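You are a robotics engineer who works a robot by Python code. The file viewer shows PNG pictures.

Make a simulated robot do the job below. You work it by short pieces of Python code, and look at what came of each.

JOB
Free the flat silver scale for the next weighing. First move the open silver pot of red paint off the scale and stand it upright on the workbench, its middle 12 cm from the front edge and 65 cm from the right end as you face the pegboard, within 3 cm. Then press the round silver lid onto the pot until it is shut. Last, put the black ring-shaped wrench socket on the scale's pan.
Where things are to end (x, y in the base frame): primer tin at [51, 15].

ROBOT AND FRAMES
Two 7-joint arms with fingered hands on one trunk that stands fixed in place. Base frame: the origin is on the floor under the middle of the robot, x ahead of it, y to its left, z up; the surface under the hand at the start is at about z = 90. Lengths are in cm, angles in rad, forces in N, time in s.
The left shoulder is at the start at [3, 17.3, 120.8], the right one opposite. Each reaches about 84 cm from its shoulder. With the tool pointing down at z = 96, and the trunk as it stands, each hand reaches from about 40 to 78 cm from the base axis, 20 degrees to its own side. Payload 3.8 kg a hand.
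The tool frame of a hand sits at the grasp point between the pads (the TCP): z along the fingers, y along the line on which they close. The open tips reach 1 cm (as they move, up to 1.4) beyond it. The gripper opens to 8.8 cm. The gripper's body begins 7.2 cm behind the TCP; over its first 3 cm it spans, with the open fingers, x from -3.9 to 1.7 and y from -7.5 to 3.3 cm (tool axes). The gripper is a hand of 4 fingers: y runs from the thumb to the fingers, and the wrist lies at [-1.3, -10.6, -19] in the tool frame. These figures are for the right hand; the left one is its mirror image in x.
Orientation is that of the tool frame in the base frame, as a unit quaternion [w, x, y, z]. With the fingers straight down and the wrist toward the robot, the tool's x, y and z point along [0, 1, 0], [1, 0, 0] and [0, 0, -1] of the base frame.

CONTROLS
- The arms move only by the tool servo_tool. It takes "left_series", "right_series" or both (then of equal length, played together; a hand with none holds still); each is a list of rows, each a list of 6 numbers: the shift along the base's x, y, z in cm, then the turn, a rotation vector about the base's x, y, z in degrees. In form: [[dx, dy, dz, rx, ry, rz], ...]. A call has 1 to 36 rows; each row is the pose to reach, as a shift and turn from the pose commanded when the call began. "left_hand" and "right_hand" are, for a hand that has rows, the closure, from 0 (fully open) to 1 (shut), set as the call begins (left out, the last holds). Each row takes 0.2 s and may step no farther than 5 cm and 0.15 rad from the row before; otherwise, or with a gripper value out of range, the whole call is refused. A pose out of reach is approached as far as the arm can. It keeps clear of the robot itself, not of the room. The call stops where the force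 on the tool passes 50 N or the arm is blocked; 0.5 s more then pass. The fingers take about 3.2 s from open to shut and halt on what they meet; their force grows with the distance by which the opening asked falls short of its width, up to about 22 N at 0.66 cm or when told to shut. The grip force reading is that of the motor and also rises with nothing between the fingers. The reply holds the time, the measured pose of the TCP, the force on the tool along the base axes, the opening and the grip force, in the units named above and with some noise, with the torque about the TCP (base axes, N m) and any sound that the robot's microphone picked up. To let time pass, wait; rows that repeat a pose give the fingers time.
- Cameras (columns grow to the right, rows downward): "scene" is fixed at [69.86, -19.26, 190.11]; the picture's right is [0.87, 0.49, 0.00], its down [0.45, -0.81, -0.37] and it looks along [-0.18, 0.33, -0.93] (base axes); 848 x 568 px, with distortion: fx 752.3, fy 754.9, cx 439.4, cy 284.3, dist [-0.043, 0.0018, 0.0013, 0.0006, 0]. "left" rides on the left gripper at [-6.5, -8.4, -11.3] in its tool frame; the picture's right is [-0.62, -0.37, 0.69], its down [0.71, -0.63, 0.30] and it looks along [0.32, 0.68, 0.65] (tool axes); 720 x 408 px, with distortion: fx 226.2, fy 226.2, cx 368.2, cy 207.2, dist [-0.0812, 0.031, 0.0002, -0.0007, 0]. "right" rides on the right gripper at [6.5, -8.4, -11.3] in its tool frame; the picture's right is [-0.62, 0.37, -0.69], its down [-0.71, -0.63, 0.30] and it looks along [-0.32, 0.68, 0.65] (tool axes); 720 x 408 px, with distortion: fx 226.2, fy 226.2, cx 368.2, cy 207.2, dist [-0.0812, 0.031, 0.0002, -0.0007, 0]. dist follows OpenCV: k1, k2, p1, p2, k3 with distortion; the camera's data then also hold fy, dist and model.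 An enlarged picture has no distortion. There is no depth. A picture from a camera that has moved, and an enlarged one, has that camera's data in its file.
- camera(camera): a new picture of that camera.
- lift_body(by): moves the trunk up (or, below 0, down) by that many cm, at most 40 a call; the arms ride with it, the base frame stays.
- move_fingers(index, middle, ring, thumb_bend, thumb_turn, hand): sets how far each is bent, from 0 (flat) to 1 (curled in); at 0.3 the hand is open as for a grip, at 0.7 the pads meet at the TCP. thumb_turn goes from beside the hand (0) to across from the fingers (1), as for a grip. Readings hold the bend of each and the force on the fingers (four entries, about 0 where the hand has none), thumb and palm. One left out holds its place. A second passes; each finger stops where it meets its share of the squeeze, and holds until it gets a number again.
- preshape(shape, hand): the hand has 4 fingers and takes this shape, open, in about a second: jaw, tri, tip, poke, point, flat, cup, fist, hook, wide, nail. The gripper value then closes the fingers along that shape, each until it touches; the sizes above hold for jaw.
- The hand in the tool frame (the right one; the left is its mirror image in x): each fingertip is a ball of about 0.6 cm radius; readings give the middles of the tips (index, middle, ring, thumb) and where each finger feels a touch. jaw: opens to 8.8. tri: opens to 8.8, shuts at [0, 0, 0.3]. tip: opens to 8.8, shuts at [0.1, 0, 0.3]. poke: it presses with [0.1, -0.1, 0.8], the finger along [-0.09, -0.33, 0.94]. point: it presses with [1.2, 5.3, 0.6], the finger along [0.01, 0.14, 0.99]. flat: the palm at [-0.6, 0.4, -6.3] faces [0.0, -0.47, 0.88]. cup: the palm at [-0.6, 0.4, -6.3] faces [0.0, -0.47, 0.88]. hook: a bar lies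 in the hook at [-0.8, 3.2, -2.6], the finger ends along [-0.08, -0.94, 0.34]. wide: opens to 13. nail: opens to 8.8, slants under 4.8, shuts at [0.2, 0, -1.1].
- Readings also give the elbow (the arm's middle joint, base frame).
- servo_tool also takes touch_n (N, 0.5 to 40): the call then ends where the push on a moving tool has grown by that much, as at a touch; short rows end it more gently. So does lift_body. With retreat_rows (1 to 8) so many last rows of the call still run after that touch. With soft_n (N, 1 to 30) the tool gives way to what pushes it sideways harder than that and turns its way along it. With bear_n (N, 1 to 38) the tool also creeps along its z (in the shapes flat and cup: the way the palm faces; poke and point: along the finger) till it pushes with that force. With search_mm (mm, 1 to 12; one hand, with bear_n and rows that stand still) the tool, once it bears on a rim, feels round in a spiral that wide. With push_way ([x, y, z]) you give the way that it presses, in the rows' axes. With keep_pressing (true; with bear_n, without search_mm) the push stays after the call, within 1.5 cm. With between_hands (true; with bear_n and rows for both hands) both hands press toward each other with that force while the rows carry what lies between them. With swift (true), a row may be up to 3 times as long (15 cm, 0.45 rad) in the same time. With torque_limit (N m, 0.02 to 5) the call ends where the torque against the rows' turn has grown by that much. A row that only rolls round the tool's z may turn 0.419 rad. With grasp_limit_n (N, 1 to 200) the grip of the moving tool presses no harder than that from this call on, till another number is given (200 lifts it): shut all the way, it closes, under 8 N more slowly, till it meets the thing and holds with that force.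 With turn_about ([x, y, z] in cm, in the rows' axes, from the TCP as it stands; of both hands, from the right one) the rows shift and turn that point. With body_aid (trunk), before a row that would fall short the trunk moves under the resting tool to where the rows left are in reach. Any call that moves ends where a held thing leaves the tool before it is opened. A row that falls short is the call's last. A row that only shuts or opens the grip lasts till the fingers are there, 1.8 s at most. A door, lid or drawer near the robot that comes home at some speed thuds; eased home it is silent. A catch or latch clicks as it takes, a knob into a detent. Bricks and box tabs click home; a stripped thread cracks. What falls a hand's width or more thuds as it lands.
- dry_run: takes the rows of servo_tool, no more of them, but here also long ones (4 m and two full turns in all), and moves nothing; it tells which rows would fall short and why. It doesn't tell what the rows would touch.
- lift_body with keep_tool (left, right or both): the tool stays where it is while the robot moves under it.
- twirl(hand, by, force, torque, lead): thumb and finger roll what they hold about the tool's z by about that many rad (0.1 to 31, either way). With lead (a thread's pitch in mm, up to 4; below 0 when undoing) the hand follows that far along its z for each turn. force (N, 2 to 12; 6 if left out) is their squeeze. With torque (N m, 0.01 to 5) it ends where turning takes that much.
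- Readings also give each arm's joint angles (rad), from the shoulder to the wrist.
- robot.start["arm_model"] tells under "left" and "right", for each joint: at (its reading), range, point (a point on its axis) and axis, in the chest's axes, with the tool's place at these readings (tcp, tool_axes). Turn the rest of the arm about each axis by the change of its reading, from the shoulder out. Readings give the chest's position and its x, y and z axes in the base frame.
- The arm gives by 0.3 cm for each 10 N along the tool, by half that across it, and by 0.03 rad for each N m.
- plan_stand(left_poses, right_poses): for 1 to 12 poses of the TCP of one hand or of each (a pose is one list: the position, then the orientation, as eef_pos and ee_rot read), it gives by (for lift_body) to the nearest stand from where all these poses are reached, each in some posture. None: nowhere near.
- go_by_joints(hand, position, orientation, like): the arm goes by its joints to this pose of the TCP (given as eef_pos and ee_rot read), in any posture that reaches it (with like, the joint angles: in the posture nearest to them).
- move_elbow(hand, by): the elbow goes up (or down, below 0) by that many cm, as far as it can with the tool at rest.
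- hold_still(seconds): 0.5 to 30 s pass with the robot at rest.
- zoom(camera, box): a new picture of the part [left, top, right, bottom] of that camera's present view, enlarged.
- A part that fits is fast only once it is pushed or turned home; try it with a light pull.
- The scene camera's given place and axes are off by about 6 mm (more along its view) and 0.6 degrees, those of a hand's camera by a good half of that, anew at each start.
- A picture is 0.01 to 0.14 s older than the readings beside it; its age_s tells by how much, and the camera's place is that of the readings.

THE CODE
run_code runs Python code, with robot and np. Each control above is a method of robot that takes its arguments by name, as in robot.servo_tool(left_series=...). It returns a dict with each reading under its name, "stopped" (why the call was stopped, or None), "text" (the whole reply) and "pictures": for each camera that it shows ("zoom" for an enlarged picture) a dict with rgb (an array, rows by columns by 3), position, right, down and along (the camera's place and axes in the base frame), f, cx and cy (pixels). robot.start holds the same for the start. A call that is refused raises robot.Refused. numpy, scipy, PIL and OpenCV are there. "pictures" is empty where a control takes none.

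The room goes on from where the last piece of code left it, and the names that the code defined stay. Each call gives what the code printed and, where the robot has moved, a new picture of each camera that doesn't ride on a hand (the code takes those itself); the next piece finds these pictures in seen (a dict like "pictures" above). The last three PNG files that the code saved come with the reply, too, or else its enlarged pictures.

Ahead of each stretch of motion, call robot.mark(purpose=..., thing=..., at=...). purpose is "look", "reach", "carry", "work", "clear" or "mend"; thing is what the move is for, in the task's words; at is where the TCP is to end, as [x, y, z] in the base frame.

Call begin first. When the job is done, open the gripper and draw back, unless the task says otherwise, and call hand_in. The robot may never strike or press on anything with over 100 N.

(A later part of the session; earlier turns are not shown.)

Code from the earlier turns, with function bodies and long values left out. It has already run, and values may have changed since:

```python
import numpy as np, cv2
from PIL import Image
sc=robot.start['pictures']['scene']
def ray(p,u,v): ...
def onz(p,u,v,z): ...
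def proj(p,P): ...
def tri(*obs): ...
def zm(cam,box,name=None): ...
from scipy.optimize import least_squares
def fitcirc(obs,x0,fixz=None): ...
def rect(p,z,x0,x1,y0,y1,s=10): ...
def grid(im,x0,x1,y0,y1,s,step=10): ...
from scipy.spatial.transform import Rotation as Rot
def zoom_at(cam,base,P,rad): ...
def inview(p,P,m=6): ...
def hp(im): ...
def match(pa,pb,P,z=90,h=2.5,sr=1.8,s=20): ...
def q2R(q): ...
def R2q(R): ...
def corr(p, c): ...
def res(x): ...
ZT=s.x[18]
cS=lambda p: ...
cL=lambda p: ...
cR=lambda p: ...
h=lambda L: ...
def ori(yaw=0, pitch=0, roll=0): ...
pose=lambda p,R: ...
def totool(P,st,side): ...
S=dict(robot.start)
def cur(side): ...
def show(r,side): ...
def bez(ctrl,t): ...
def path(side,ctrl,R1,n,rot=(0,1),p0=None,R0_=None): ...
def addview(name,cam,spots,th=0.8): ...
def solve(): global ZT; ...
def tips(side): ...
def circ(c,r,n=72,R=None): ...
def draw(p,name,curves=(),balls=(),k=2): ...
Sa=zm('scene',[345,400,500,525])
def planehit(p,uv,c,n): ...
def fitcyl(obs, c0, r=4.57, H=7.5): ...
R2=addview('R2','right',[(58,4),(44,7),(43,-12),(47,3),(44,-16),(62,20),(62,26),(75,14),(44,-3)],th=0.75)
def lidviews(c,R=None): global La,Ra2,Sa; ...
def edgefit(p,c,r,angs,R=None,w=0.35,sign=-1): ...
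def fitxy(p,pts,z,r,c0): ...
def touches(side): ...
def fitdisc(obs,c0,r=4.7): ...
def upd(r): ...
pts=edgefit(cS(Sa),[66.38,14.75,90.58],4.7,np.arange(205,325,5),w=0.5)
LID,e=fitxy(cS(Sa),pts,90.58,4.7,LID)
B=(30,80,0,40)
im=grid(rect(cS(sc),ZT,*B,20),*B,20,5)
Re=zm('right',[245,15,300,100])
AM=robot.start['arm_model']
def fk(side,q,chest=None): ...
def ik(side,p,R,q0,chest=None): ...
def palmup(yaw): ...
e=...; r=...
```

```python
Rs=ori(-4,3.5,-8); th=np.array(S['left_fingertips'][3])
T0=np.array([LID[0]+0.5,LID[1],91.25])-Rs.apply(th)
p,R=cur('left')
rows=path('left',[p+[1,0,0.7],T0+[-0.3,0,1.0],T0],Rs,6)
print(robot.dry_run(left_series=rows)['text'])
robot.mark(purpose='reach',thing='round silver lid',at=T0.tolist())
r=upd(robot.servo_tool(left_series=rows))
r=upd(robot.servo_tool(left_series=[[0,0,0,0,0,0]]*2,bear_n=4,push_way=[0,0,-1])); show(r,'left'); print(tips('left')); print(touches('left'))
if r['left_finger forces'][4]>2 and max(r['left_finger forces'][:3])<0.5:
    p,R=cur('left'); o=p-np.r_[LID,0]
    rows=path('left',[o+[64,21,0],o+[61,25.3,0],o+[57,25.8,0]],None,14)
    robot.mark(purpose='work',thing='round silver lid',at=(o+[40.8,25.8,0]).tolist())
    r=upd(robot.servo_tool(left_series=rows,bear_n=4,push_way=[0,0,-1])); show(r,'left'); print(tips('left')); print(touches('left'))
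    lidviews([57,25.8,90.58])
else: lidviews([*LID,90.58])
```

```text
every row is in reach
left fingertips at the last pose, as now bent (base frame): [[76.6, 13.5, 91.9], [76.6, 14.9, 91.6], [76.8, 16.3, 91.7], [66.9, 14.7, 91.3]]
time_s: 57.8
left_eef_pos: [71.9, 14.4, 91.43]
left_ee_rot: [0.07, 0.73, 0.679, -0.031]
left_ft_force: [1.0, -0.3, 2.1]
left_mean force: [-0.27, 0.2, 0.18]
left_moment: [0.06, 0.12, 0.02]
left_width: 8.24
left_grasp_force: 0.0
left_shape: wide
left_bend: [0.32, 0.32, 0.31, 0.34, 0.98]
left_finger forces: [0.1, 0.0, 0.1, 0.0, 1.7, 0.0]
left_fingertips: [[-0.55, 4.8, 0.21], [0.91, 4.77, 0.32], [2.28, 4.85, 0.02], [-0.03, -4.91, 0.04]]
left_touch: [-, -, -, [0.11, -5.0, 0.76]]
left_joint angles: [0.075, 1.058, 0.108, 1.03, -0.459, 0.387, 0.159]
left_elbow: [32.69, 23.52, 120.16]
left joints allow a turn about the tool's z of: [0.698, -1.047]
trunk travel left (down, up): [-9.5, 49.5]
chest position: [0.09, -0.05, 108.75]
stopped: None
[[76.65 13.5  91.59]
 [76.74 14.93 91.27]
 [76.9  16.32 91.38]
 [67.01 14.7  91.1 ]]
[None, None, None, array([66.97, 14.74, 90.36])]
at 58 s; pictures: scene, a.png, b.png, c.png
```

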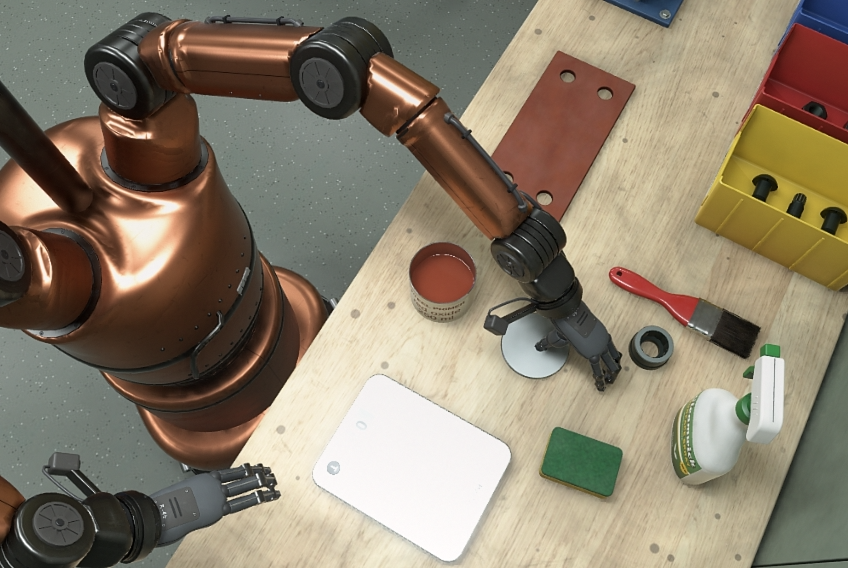

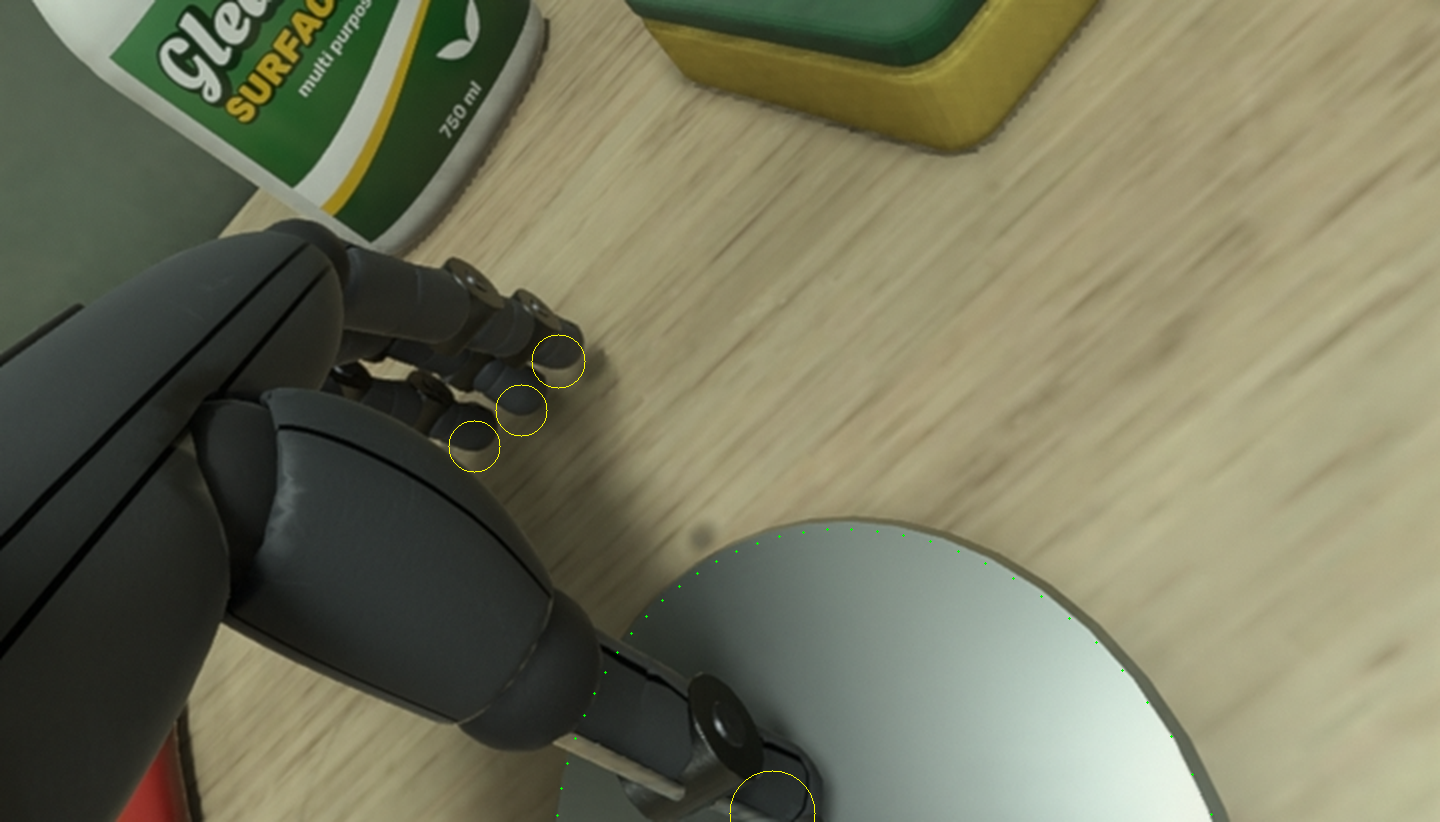

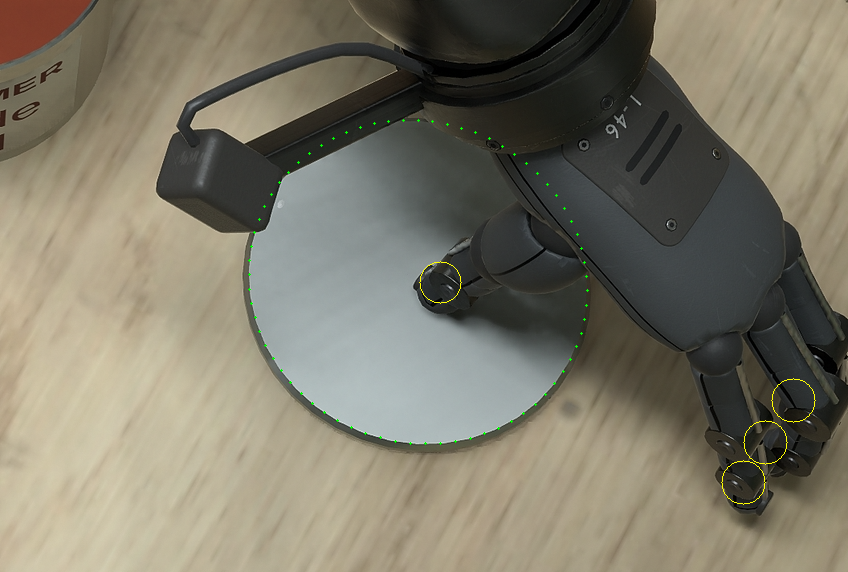

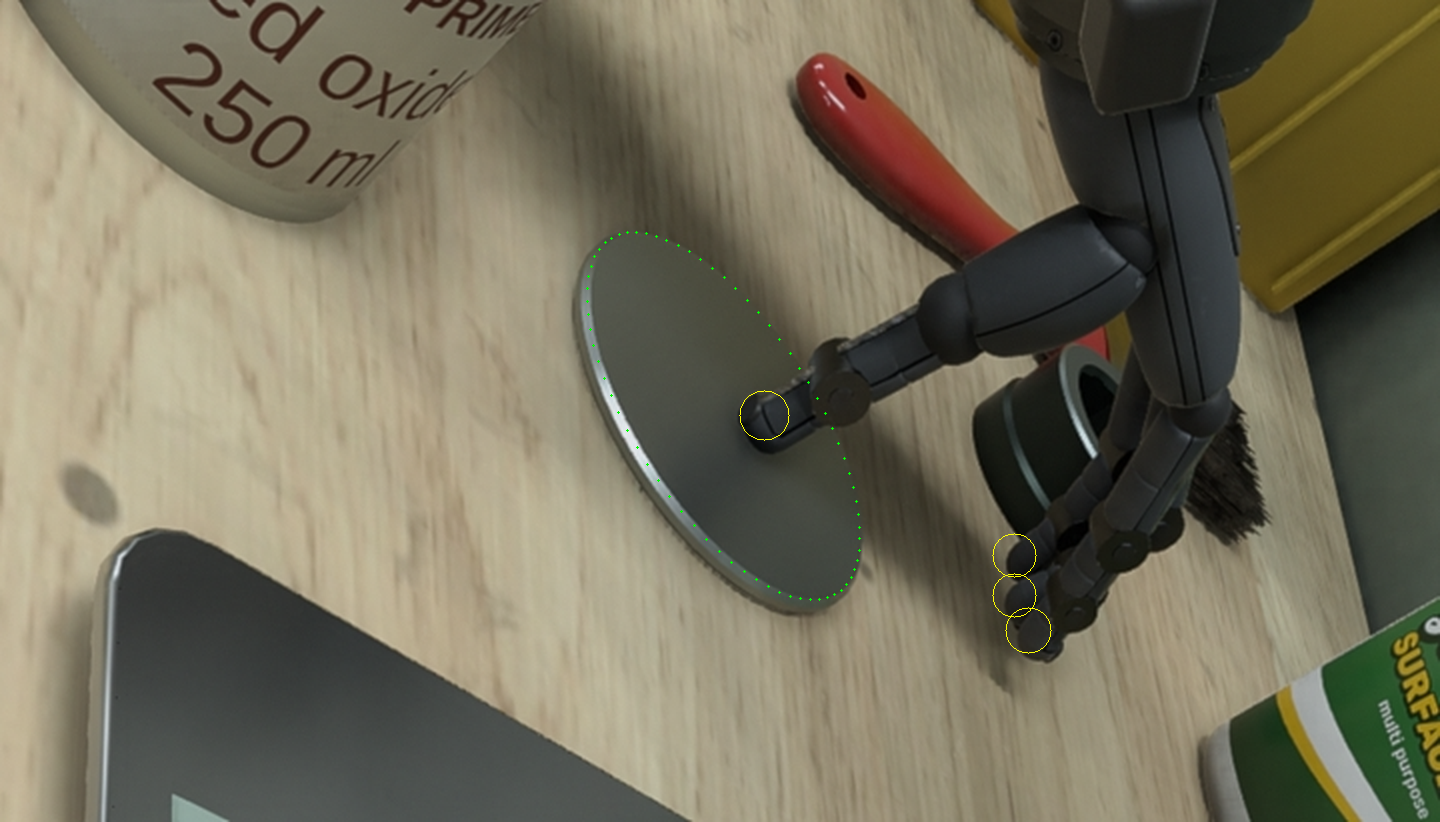

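```python
p,R=cur('left'); o=p-np.r_[LID,0]
rows=path('left',[o+[61.5,18.5,0],o+[60,25.3,0],o+[56,25.8,0]],None,15)
robot.mark(purpose='work',thing='round silver lid',at=(o+[40.8,25.8,0]).tolist())
r=upd(robot.servo_tool(left_series=rows,bear_n=4,push_way=[0,0,-1])); show(r,'left'); print(tips('left')); print(touches('left'))
Sa=zoom_at('scene',sc,[56,25.8,90.58],8); draw(cS(Sa),'b',[circ([56,25.8,90.58],4.7)],tips('left'),k=1)
Lb=robot.camera(camera='left')['pictures']['left']; draw(cL(Lb),'a',[circ([56,25.8,90.58],4.7)])
```

```text
time_s: 61.1
left_eef_pos: [61.47, 25.43, 91.55]
left_ee_rot: [0.069, 0.73, 0.679, -0.032]
left_ft_force: [1.1, 0.0, 5.1]
left_moment: [0.05, 0.2, 0.02]
left_width: 9.1
left_grasp_force: 0.0
left_shape: wide
left_bend: [0.32, 0.32, 0.31, 0.38, 0.98]
left_finger forces: [0.0, 0.0, 0.0, 0.0, 4.9, 0.1]
left_fingertips: [[-0.55, 4.8, 0.21], [0.91, 4.77, 0.32], [2.28, 4.85, 0.02], [0.14, -4.35, 0.23]]
left_touch: [-, -, -, [0.61, -4.72, 0.84]]
left_joint angles: [0.394, 0.724, 0.222, 1.574, -0.466, 0.169, -0.002]
left_elbow: [25.38, 32.75, 126.18]
left joints allow a turn about the tool's z of: [1.396, -2.094]
trunk travel left (down, up): [-9.5, 49.5]
chest position: [0.09, -0.05, 108.75]
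stopped: None
[[66.22 24.53 91.69]
 [66.3  25.96 91.38]
 [66.47 27.35 91.49]
 [57.16 25.83 91.05]]
[None, None, None, array([56.85, 26.23, 90.36])]
at 61 s; pictures: scene, b.png, a.png
```

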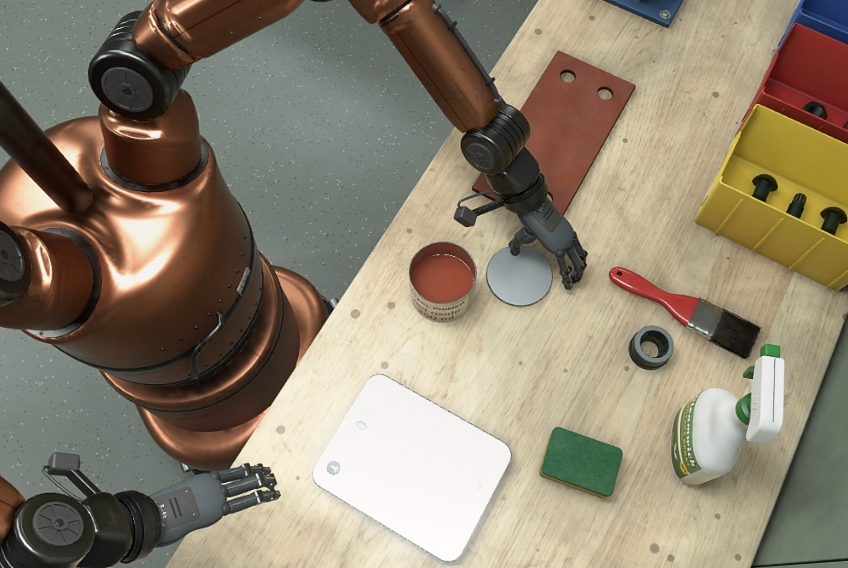

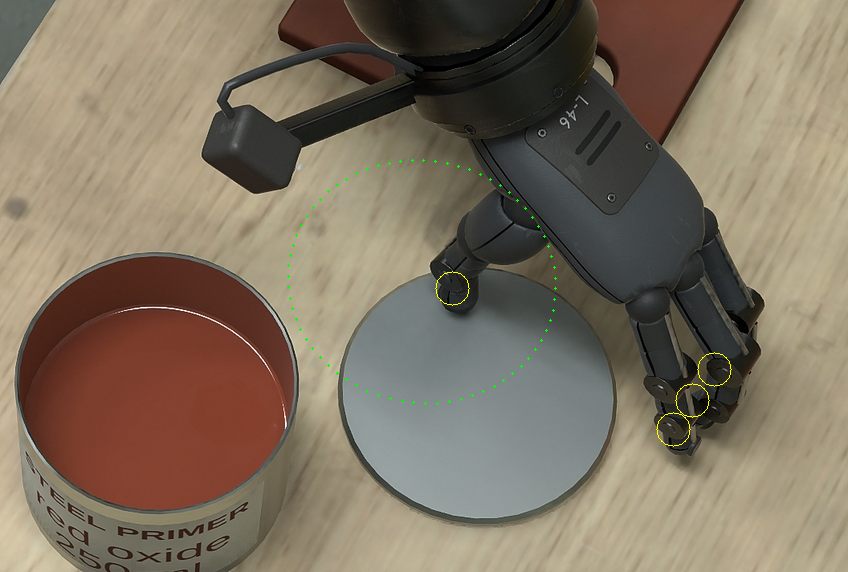

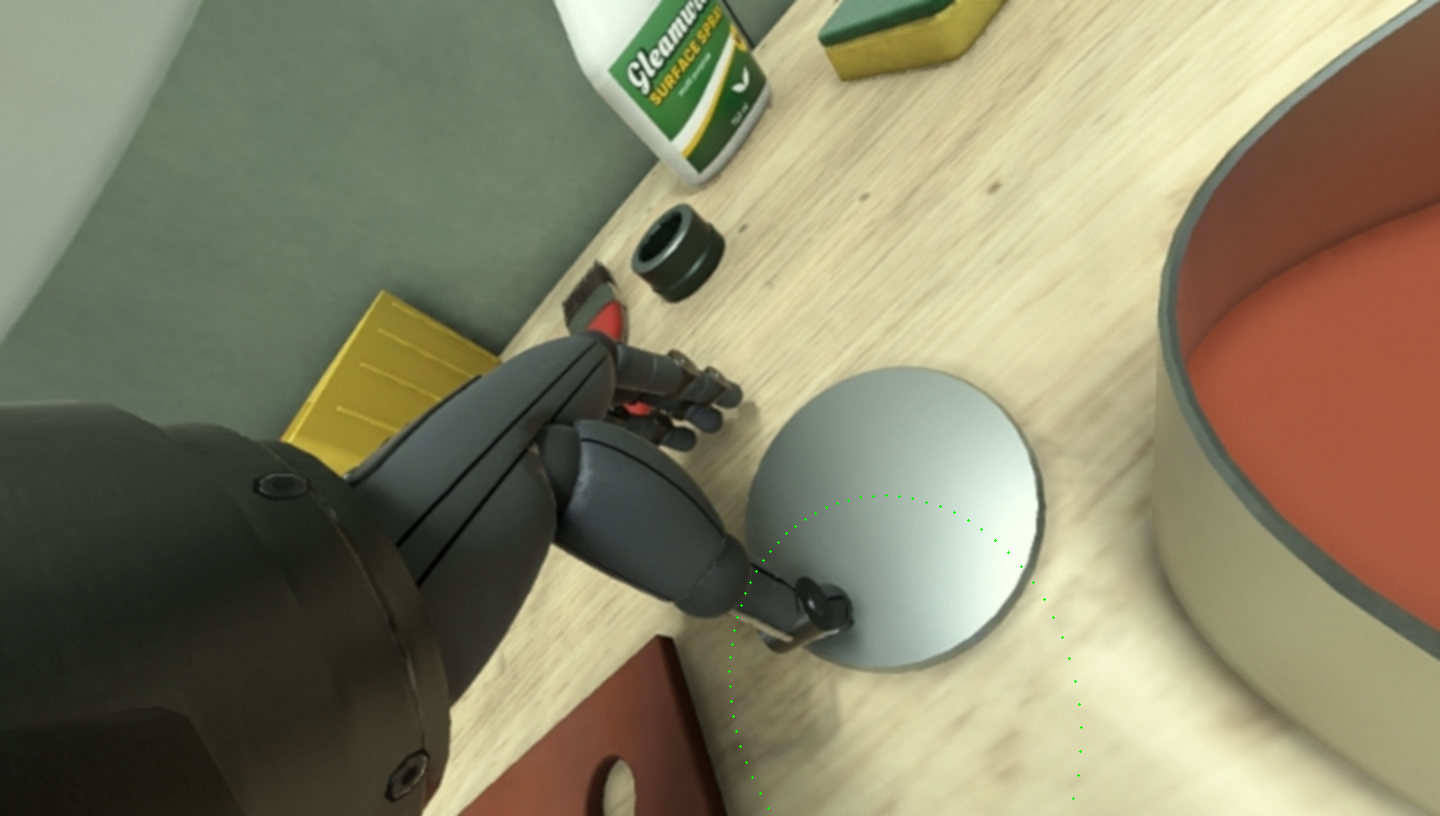

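```python
c0=onz(cS(Sa),478,394,90.58); pts=edgefit(cS(Sa),c0,4.7,np.arange(190,400,5),w=0.4); LID,e=fitxy(cS(Sa),pts,90.58,4.7,c0); print(LID,e)
Rs=ori(-4,2.0,-6); th=np.array([0,-6.65,-0.9])
T0=np.array([LID[0]+0.7,LID[1]+0.2,91.15])-Rs.apply(th)
p,R=cur('left'); p=p-[0,0,0.2]
rows=path('left',[p+[0,0,0.9],T0+[-0.3,0,1.5],T0],Rs,7,p0=p)
robot.mark(purpose='mend',thing='round silver lid',at=T0.tolist())
r=upd(robot.servo_tool(left_series=rows,left_hand=0.07))
r=upd(robot.servo_tool(left_series=[[0,0,0,0,0,0]]*3,bear_n=3,push_way=[0,0,-1])); show(r,'left'); print(tips('left')); print(touches('left'))
if r['left_finger forces'][4]>0.8 and max(r['left_finger forces'][:3])<0.5:
    p,R=cur('left'); o=p-np.r_[LID,0]
    rows=path('left',[o+[57.5,26,0],o+[55,26.1,0],o+[50,26.1,0]],None,13)
    robot.mark(purpose='work',thing='round silver lid',at=(o+[40.8,25.8,0]).tolist())
    r=upd(robot.servo_tool(left_series=rows,bear_n=3,push_way=[0,0,-1])); show(r,'left'); print(tips('left')); print(touches('left'))
Sa=zoom_at('scene',sc,[52,25.8,90.58],8); draw(cS(Sa),'b',[circ([50,26.1,90.58],4.7)],tips('left'),k=1)
Lb=robot.camera(camera='left')['pictures']['left']; draw(cL(Lb),'a',[circ([50,26.1,90.58],4.7)])
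```

```text
[59.64 23.  ] 0.007
time_s: 63.7
left_eef_pos: [67.05, 22.7, 90.3]
left_ee_rot: [0.05, 0.732, 0.679, -0.026]
left_ft_force: [0.7, -0.2, 2.7]
left_mean force: [0.25, 0.31, 1.59]
left_moment: [0.0, 0.18, -0.01]
left_width: 12.0
left_grasp_force: 0.0
left_shape: wide
left_bend: [0.17, 0.19, 0.16, 0.0, 1.0]
left_finger forces: [0.1, 0.0, 0.0, 0.0, 2.7, 0.0]
left_fingertips: [[-0.5, 6.61, -0.82], [0.91, 6.58, -0.68], [2.29, 6.76, -1.06], [0.02, -6.68, -0.91]]
left_touch: [-, -, -, [-0.01, -6.76, -0.43]]
left_joint angles: [0.251, 0.895, 0.145, 1.297, -0.469, 0.284, 0.042]
left_elbow: [29.46, 29.17, 122.69]
left joints allow a turn about the tool's z of: [1.047, -1.571]
trunk travel left (down, up): [-9.5, 49.5]
chest position: [0.09, -0.05, 108.75]
stopped: None
[[73.57 21.81 91.42]
 [73.66 23.2  91.13]
 [73.93 24.59 91.37]
 [60.37 23.31 90.95]]
[None, None, None, array([60.3 , 23.23, 90.47])]
time_s: 66.7
left_eef_pos: [57.3, 25.86, 90.19]
left_ee_rot: [0.047, 0.732, 0.679, -0.027]
left_ft_force: [0.6, -0.5, 2.4]
left_moment: [0.02, 0.15, -0.02]
left_width: 12.08
left_grasp_force: 0.1
left_shape: wide
left_bend: [0.17, 0.19, 0.16, 0.0, 1.0]
left_finger forces: [0.0, 0.0, 0.0, 0.0, 2.1, 0.1]
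left_fingertips: [[-0.5, 6.61, -0.82], [0.91, 6.58, -0.68], [2.29, 6.76, -1.06], [0.02, -6.68, -0.91]]
left_touch: [-, -, -, [0.01, -6.71, -0.45]]
left_joint angles: [0.346, 0.642, 0.108, 1.756, -0.473, 0.061, 0.017]
left_elbow: [24.14, 32.2, 128.52]
left joints allow a turn about the tool's z of: [1.92, -2.618]
trunk travel left (down, up): [-9.5, 49.5]
chest position: [0.1, -0.05, 108.75]
stopped: None
[[63.83 24.97 91.27]
 [63.91 26.35 90.98]
 [64.19 27.75 91.22]
 [50.62 26.47 90.88]]
[None, None, None, array([50.6 , 26.41, 90.42])]
at 67 s; pictures: scene, b.png, a.png
```

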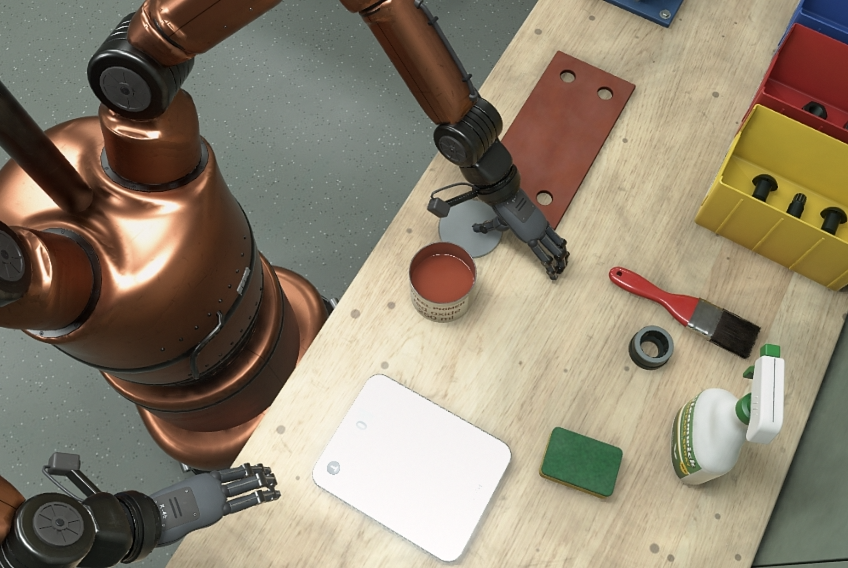

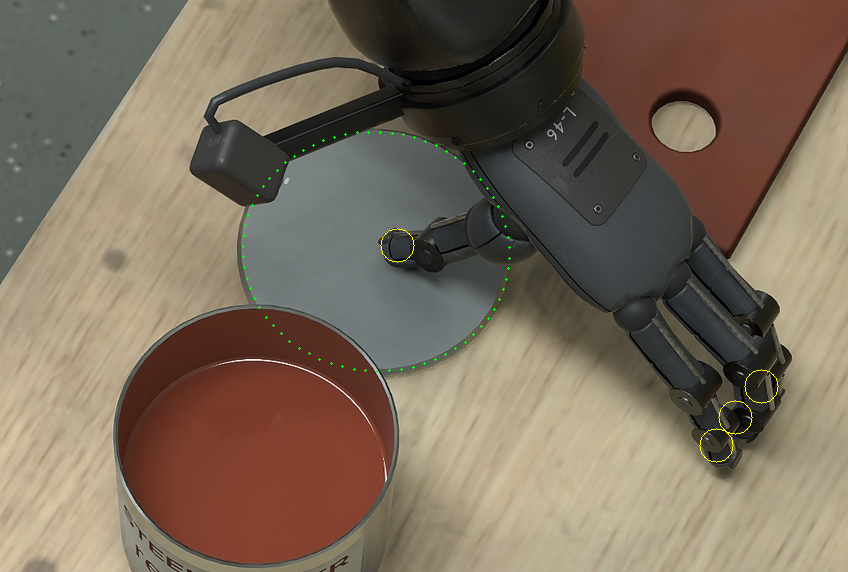

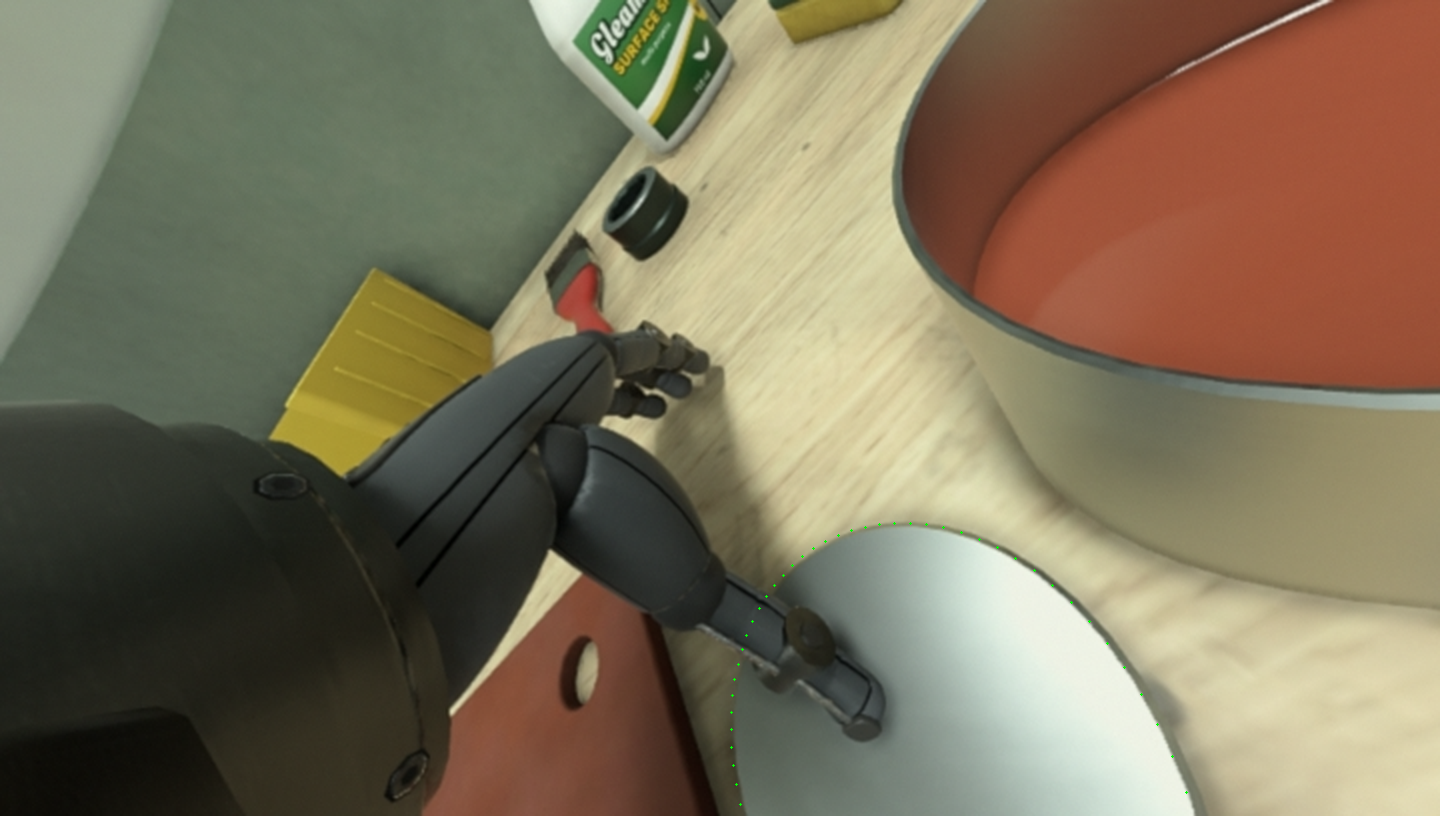

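```python
LID=np.array([49.95,26.08]); p,R=cur('left'); o=p-np.r_[LID,0]
rows=path('left',[o+[45,26.1,0],o+[40.75,27.2,0]],None,11)
robot.mark(purpose='work',thing='round silver lid',at=(o+[40.75,27.2,0]).tolist())
r=upd(robot.servo_tool(left_series=rows,bear_n=3,push_way=[0,0,-1])); show(r,'left'); print(tips('left')); print(touches('left'))
Sa=zoom_at('scene',sc,[41,27,90.58],6); draw(cS(Sa),'b',[circ([40.75,27.2,90.58],4.7)],tips('left'),k=1)
Ra2=zoom_at('right',R2,np.array([41,26,90.58]),7); draw(cR(Ra2),'c',[circ([40.75,27.2,90.58],4.7)])
```

```text
time_s: 69.4
left_eef_pos: [48.15, 26.88, 90.25]
left_ee_rot: [0.047, 0.732, 0.679, -0.027]
left_ft_force: [0.8, 0.1, 3.6]
left_moment: [0.03, 0.21, 0.01]
left_width: 12.18
left_grasp_force: 0.2
left_shape: wide
left_bend: [0.17, 0.19, 0.16, 0.0, 1.0]
left_finger forces: [0.1, 0.0, 0.1, 0.0, 3.0, 0.0]
left_fingertips: [[-0.5, 6.61, -0.82], [0.91, 6.58, -0.68], [2.29, 6.76, -1.06], [-0.03, -6.77, -1.01]]
left_touch: [-, -, -, [-0.03, -6.88, -0.51]]
left_joint angles: [0.424, 0.45, 0.073, 2.114, -0.504, -0.12, -0.009]
left_elbow: [18.4, 32.94, 132.07]
left joints allow a turn about the tool's z of: [3.316, -3.84]
trunk travel left (down, up): [-9.5, 49.5]
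chest position: [0.09, -0.05, 108.75]
stopped: None
[[54.68 25.99 91.33]
 [54.76 27.37 91.04]
 [55.04 28.77 91.28]
 [41.37 27.45 91.04]]
[None, None, None, array([41.28, 27.41, 90.54])]
at 69 s; pictures: scene, b.png, c.png
```

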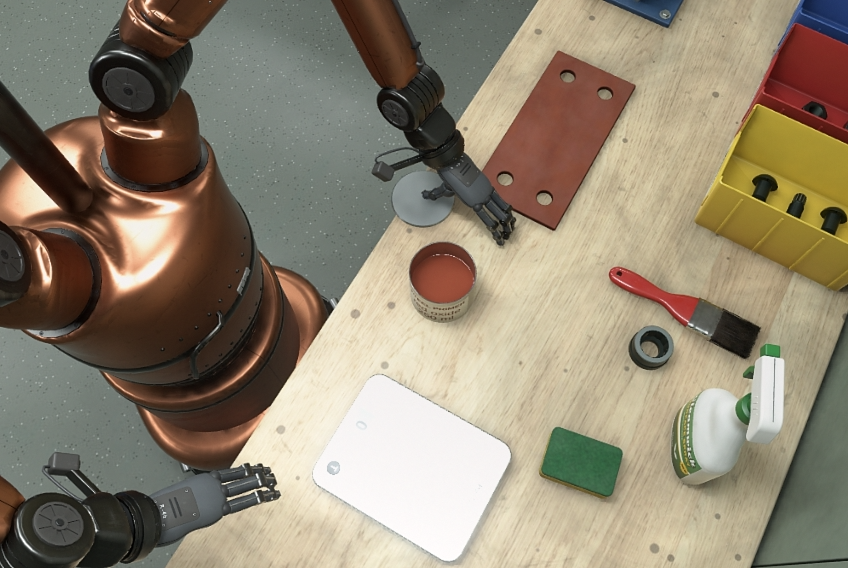

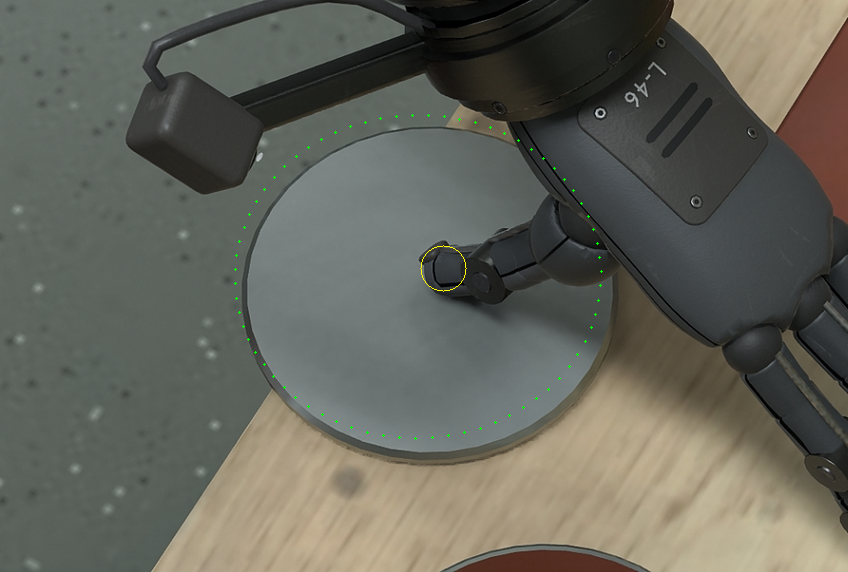

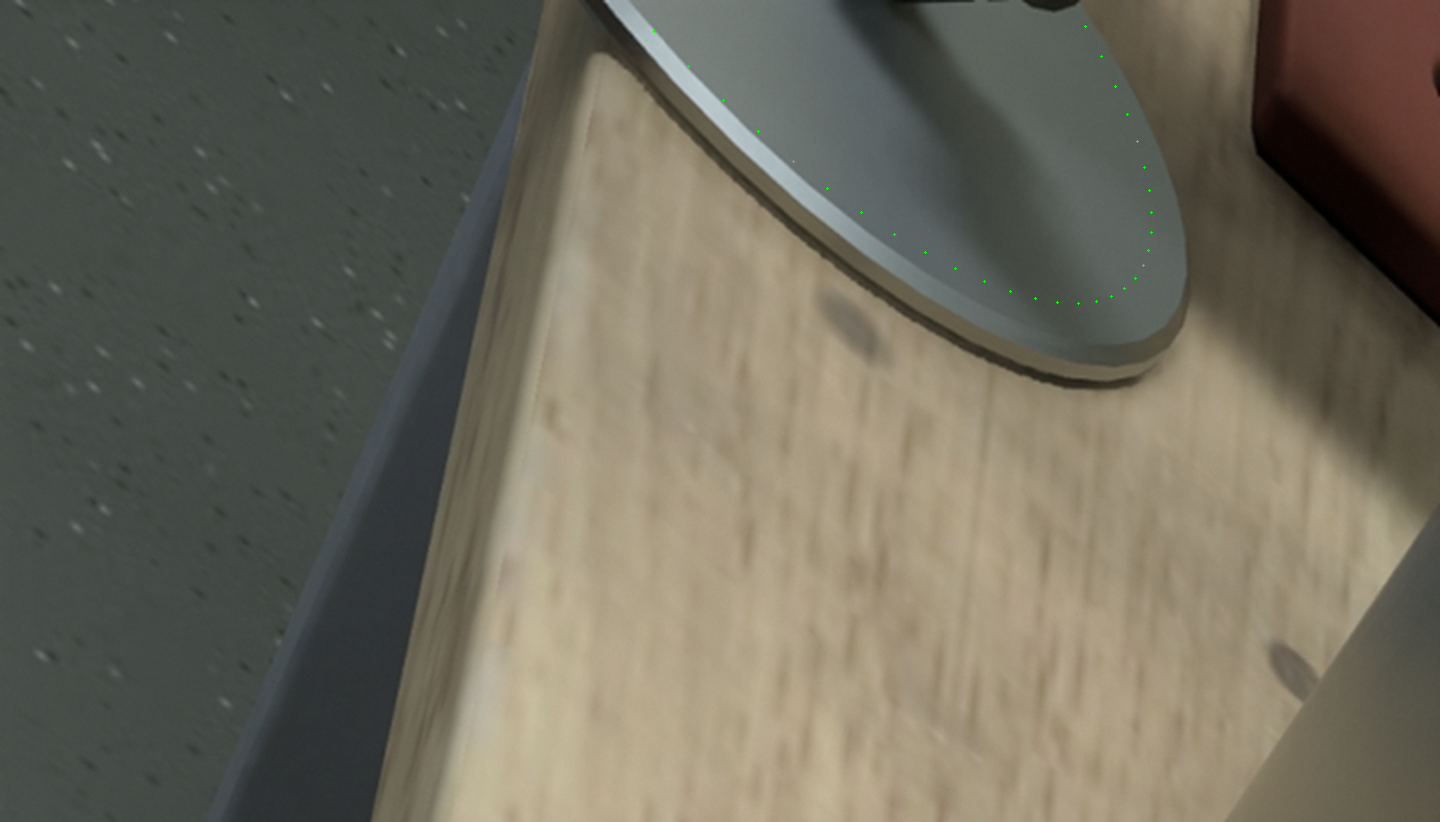

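```python
c0=onz(cS(Sa),430,290,90.58); pts=edgefit(cS(Sa),c0,4.7,np.arange(235,370,5),w=0.3); LID,e=fitxy(cS(Sa),pts,90.58,4.7,c0); print(LID,e)
print('edge',onz(cS(Sa),152,571,90.1),onz(cS(Sa),268,396,90.1),onz(cS(Sa),455,115,90.1))
def handpts(w):
    y=w/2+0.6; z=0.3 if w<9 else 0.3-(w-9)*0.35
    P=[[-0.5,y,z,.8],[0.9,y,z+.1,.85],[2.3,y,z-.3,.8],[0,-y,z,.7],[-1,(y+3.5)/2+.3,-3.2,1],[1,(y+4.5)/2+.7,-3.2,1],[3,(y+3.5)/2+.3,-3.2,1],[-1.1,2.5,-6.7,1.1],[3,2.3,-6.7,1.1],[-0.5,-(y+3)/2,-3.5,1.1],[-1,-2.6,-7,1.6],
       [-6.5,-8.4,-11.3,1.8],[-7,-9.4,-12.3,2.2],[1.3,-6.2,-13.3,4.2],[1.3,-10.6,-19,5.2],[1.3,-2,-8.5,3]]
    return np.array(P)
def boxd(P,lo,hi):
    d=np.maximum(np.array(lo)-P,P-np.array(hi)); return np.linalg.norm(np.maximum(d,0),axis=-1)+np.minimum(d.max(-1),0)
def cyld(P,c,r,z0,z1):
    d=np.stack([np.linalg.norm(P[...,:2]-c,axis=-1)-r,np.maximum(z0-P[...,2],P[...,2]-z1)],-1); return np.linalg.norm(np.maximum(d,0),axis=-1)+np.minimum(d.max(-1),0)
POT=np.array([51.13,15.24])
OBST={'bench':lambda P:boxd(P,[38.95,-50,86],[103,90,90]),'pot':lambda P:cyld(P,POT,4.85,90,98),'plate':lambda P:boxd(P,[46.7,32,90],[61,62,91.2]),
'scale':lambda P:boxd(P,[48.5,-16.5,90],[70.5,0.4,91.9]),'brush':lambda P:boxd(P,[70.7,27.3,90],[93,32.5,91.8]),'bottle':lambda P:boxd(P,[88,7,90],[97,20,116]),'sponge':lambda P:boxd(P,[73.5,-1,90],[84,7,93])}
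def clear(side,rows,ws,p=None,R=None,obs=None):
    if p is None: p,R=cur(side)
    out={}
    for i,row in enumerate(rows):
        H=handpts(ws[min(i,len(ws)-1)]); Ri=Rot.from_rotvec(np.radians(row[3:]))*R; P=p+row[:3]+Ri.apply(H[:,:3])
        for k,f in {**OBST,**(obs or {})}.items():
            d=f(P)-H[:,3]; out.setdefault(k,[]).append(round(float(d.min()),1))
    return {k:v for k,v in out.items() if min(v)<6}
p,R=cur('left'); LT=np.array([40.35,LID[1]]); d0=np.r_[LT-LID,0]
Rq=palmup(-31); PQ=np.array([*LT,90.25])-Rq.apply([-0.1,0,3.95]); print('pinch',PQ)
PRE=PQ+[-1.3,4.5,0]; Wt=np.array([1.3,-10.6,-19])
def flip_rows(p,R,n=32):
    w0=p+R.apply(Wt); w1=PRE+Rq.apply(Wt); rv=(Rq*R.inv()).as_rotvec(); rows=[]
    ctrl=[w0,w0+[0,0,9],w0+[-8,8,8],w1+[-3,7,9],w1+[-2,6,0],w1]
    for i in range(1,n+1):
        u=i/n; s_=u-0.75*np.sin(2*np.pi*u)/(2*np.pi)
        v=np.clip((u-0.08)/0.85,0,1); v=0.5-0.5*np.cos(np.pi*v)
        Ri=Rot.from_rotvec(rv*v)*R; t=bez(ctrl,s_)-Ri.apply(Wt)
        rows.append([*map(float,t-p),*map(float,np.degrees(rv*v))])
    return rows
rows=flip_rows(p+d0,R,35); A=np.array(rows); print(np.linalg.norm(A[-1,3:]),np.linalg.norm(np.diff(A[:,3:],axis=0),axis=1).max(),np.linalg.norm(np.diff(A[:,:3],axis=0),axis=1).max())
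print((A[:,:3]+p+d0)[::2])
ws=[max(4.5,12-0.8*max(0,i-1)) for i in range(36)]
print(clear('left',A,ws,p+d0,R,{'lid':lambda P:cyld(P,LT,4.85,90,90.5)}))
A2=np.vstack([A,A[-1]+np.r_[PQ-PRE,0,0,0]]); A2[:,:3]+=d0
print(robot.dry_run(left_series=A2.tolist())['text'])
```

```text
[41.2  27.02] 0.005
edge [39.02 16.82 90.1 ] [39.04 22.49 90.1 ] [39.11 32.   90.1 ]
pinch [36.91 28.97 90.25]
157.3935058532078 8.30507857694135 1.6827071640761395
[[47.3  26.88 90.57]
 [47.25 26.93 91.29]
 [47.04 26.88 92.24]
 [46.5  26.74 93.45]
 [45.48 26.73 94.82]
 [43.84 27.1  96.08]
 [41.55 28.07 96.92]
 [38.82 29.62 97.07]
 [36.12 31.51 96.47]
 [34.01 33.31 95.26]
 [32.87 34.64 93.78]
 [32.7  35.33 92.4 ]
 [33.21 35.45 91.36]
 [33.99 35.21 90.74]
 [34.71 34.83 90.45]
 [35.21 34.4  90.33]
 [35.46 33.91 90.27]
 [35.61 33.47 90.25]]
{'bench': [0.4, 0.7, 0.9, 1.0, 1.2, 1.5, 2.0, 2.6, 3.2, 3.6, 4.0, 4.2, 4.3, 4.2, 3.9, 3.5, 3.6, 3.6, 3.8, 3.8, 4.0, 4.1, 4.2, 4.1, 4.0, 3.7, 3.4, 3.1, 2.8, 2.6, 2.4, 2.3, 2.2, 2.1, 2.0], 'pot': [4.8, 4.8, 4.9, 4.9, 5.0, 5.1, 5.4, 5.6, 5.9, 6.4, 7.1, 8.1, 9.3, 10.8, 12.4, 14.1, 15.9, 17.5, 18.9, 20.0, 20.6, 21.0, 21.1, 21.1, 20.9, 20.6, 20.3, 19.9, 19.5, 19.1, 18.7, 18.4, 18.2, 18.0, 17.8], 'plate': [2.3, 2.5, 2.5, 2.5, 2.5, 2.5, 2.6, 2.8, 3.0, 3.2, 3.4, 3.9, 4.6, 5.5, 6.5, 7.4, 8.3, 9.3, 10.1, 10.9, 11.4, 11.8, 11.9, 11.9, 11.8, 11.6, 11.3, 11.1, 10.8, 10.6, 10.4, 10.3, 10.2, 10.2, 10.1], 'lid': [-0.1, 0.2, 0.4, 0.5, 0.8, 1.2, 2.0, 2.7, 3.5, 4.0, 3.8, 3.8, 3.8, 3.7, 3.4, 3.2, 3.2, 3.5, 4.0, 4.6, 5.1, 5.5, 5.7, 5.6, 5.4, 5.1, 4.8, 4.4, 4.0, 3.7, 3.4, 3.2, 3.0, 2.9, 2.7]}
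every row is in reach
left fingertips at the last pose, as now bent (base frame): [[36.3, 29.9, 83.6], [35.7, 28.6, 83.6], [34.6, 27.6, 83.5], [36.0, 29.5, 97.0]]
at 69 s; pictures: scene
```

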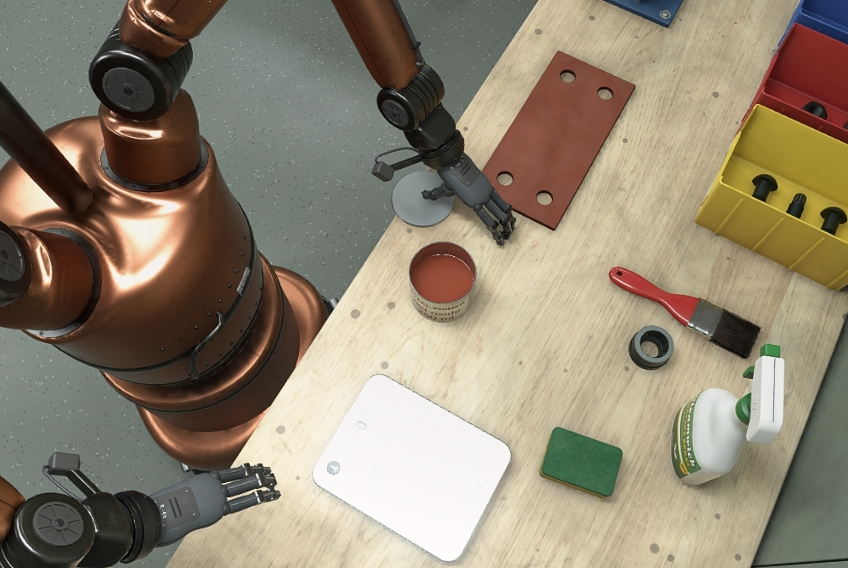

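```python
r=upd(robot.servo_tool(left_series=[[-0.3,0,0,0,0,0],[-0.6,0,0,0,0,0],[-0.78,0,0,0,0,0]],bear_n=3,push_way=[0,0,-1]))
Sa=zoom_at('scene',sc,[41,27,90.58],6)
pts=edgefit(cS(Sa),[40.5,27,90.58],4.7,np.arange(250,370,5),w=0.4); LID,e=fitxy(cS(Sa),pts,90.58,4.7,LID); print(LID,e)
if 40.1<LID[0]<40.75:
    p,R=cur('left'); p=p-[0,0,0.12]
    PQ=np.array([*LID,90.25])-Rq.apply([-0.1,0,3.95]); PRE=PQ+[-1.3,4.0,0]
    A=np.array(flip_rows(p,R,35)); A[:,2]+=np.interp(np.arange(35),[0,1,2,4,12,34],[0.6,1.2,1.5,1.5,0,0])
    robot.mark(purpose='reach',thing='round silver lid',at=PQ.tolist())
    r=upd(robot.servo_tool(left_series=A.tolist(),left_hand=0.72)); show(r,'left'); print(tips('left'))
Sa=zoom_at('scene',sc,[38,29,90.58],7); draw(cS(Sa),'b',[circ([*LID,90.58],4.7)],tips('left'),k=1)
La=zm('left',[290,110,520,320]); draw(cL(La),'a',[circ([*LID,90.5],4.7)],tips('left'))
```

```text
[40.45 27.13] 0.006
time_s: 77.8
left_eef_pos: [35.8, 33.11, 90.23]
left_ee_rot: [0.348, -0.351, 0.615, -0.614]
left_ft_force: [-0.7, 0.1, 0.0]
left_moment: [-0.05, -0.02, -0.01]
left_width: 3.59
left_grasp_force: 0.1
left_shape: wide
left_bend: [0.54, 0.54, 0.53, 0.54, 1.0]
left_finger forces: [0.0, 0.0, 0.0, 0.1, 0.0, 0.0]
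left_fingertips: [[-0.49, 2.43, 0.3], [0.98, 2.41, 0.32], [2.24, 2.49, -0.03], [0.0, -2.46, 0.29]]
left_joint angles: [1.906, 0.738, 1.051, 2.365, 0.806, 0.182, 0.607]
left_elbow: [-1.78, 46.46, 122.38]
left joints allow a turn about the tool's z of: [6.283, -3.142]
trunk travel left (down, up): [-9.5, 49.5]
chest position: [0.08, -0.03, 108.75]
stopped: None
[[36.3  33.38 87.8 ]
 [35.56 32.1  87.82]
 [34.62 31.2  87.75]
 [36.06 32.96 92.69]]
at 78 s; pictures: scene, b.png, a.png
```

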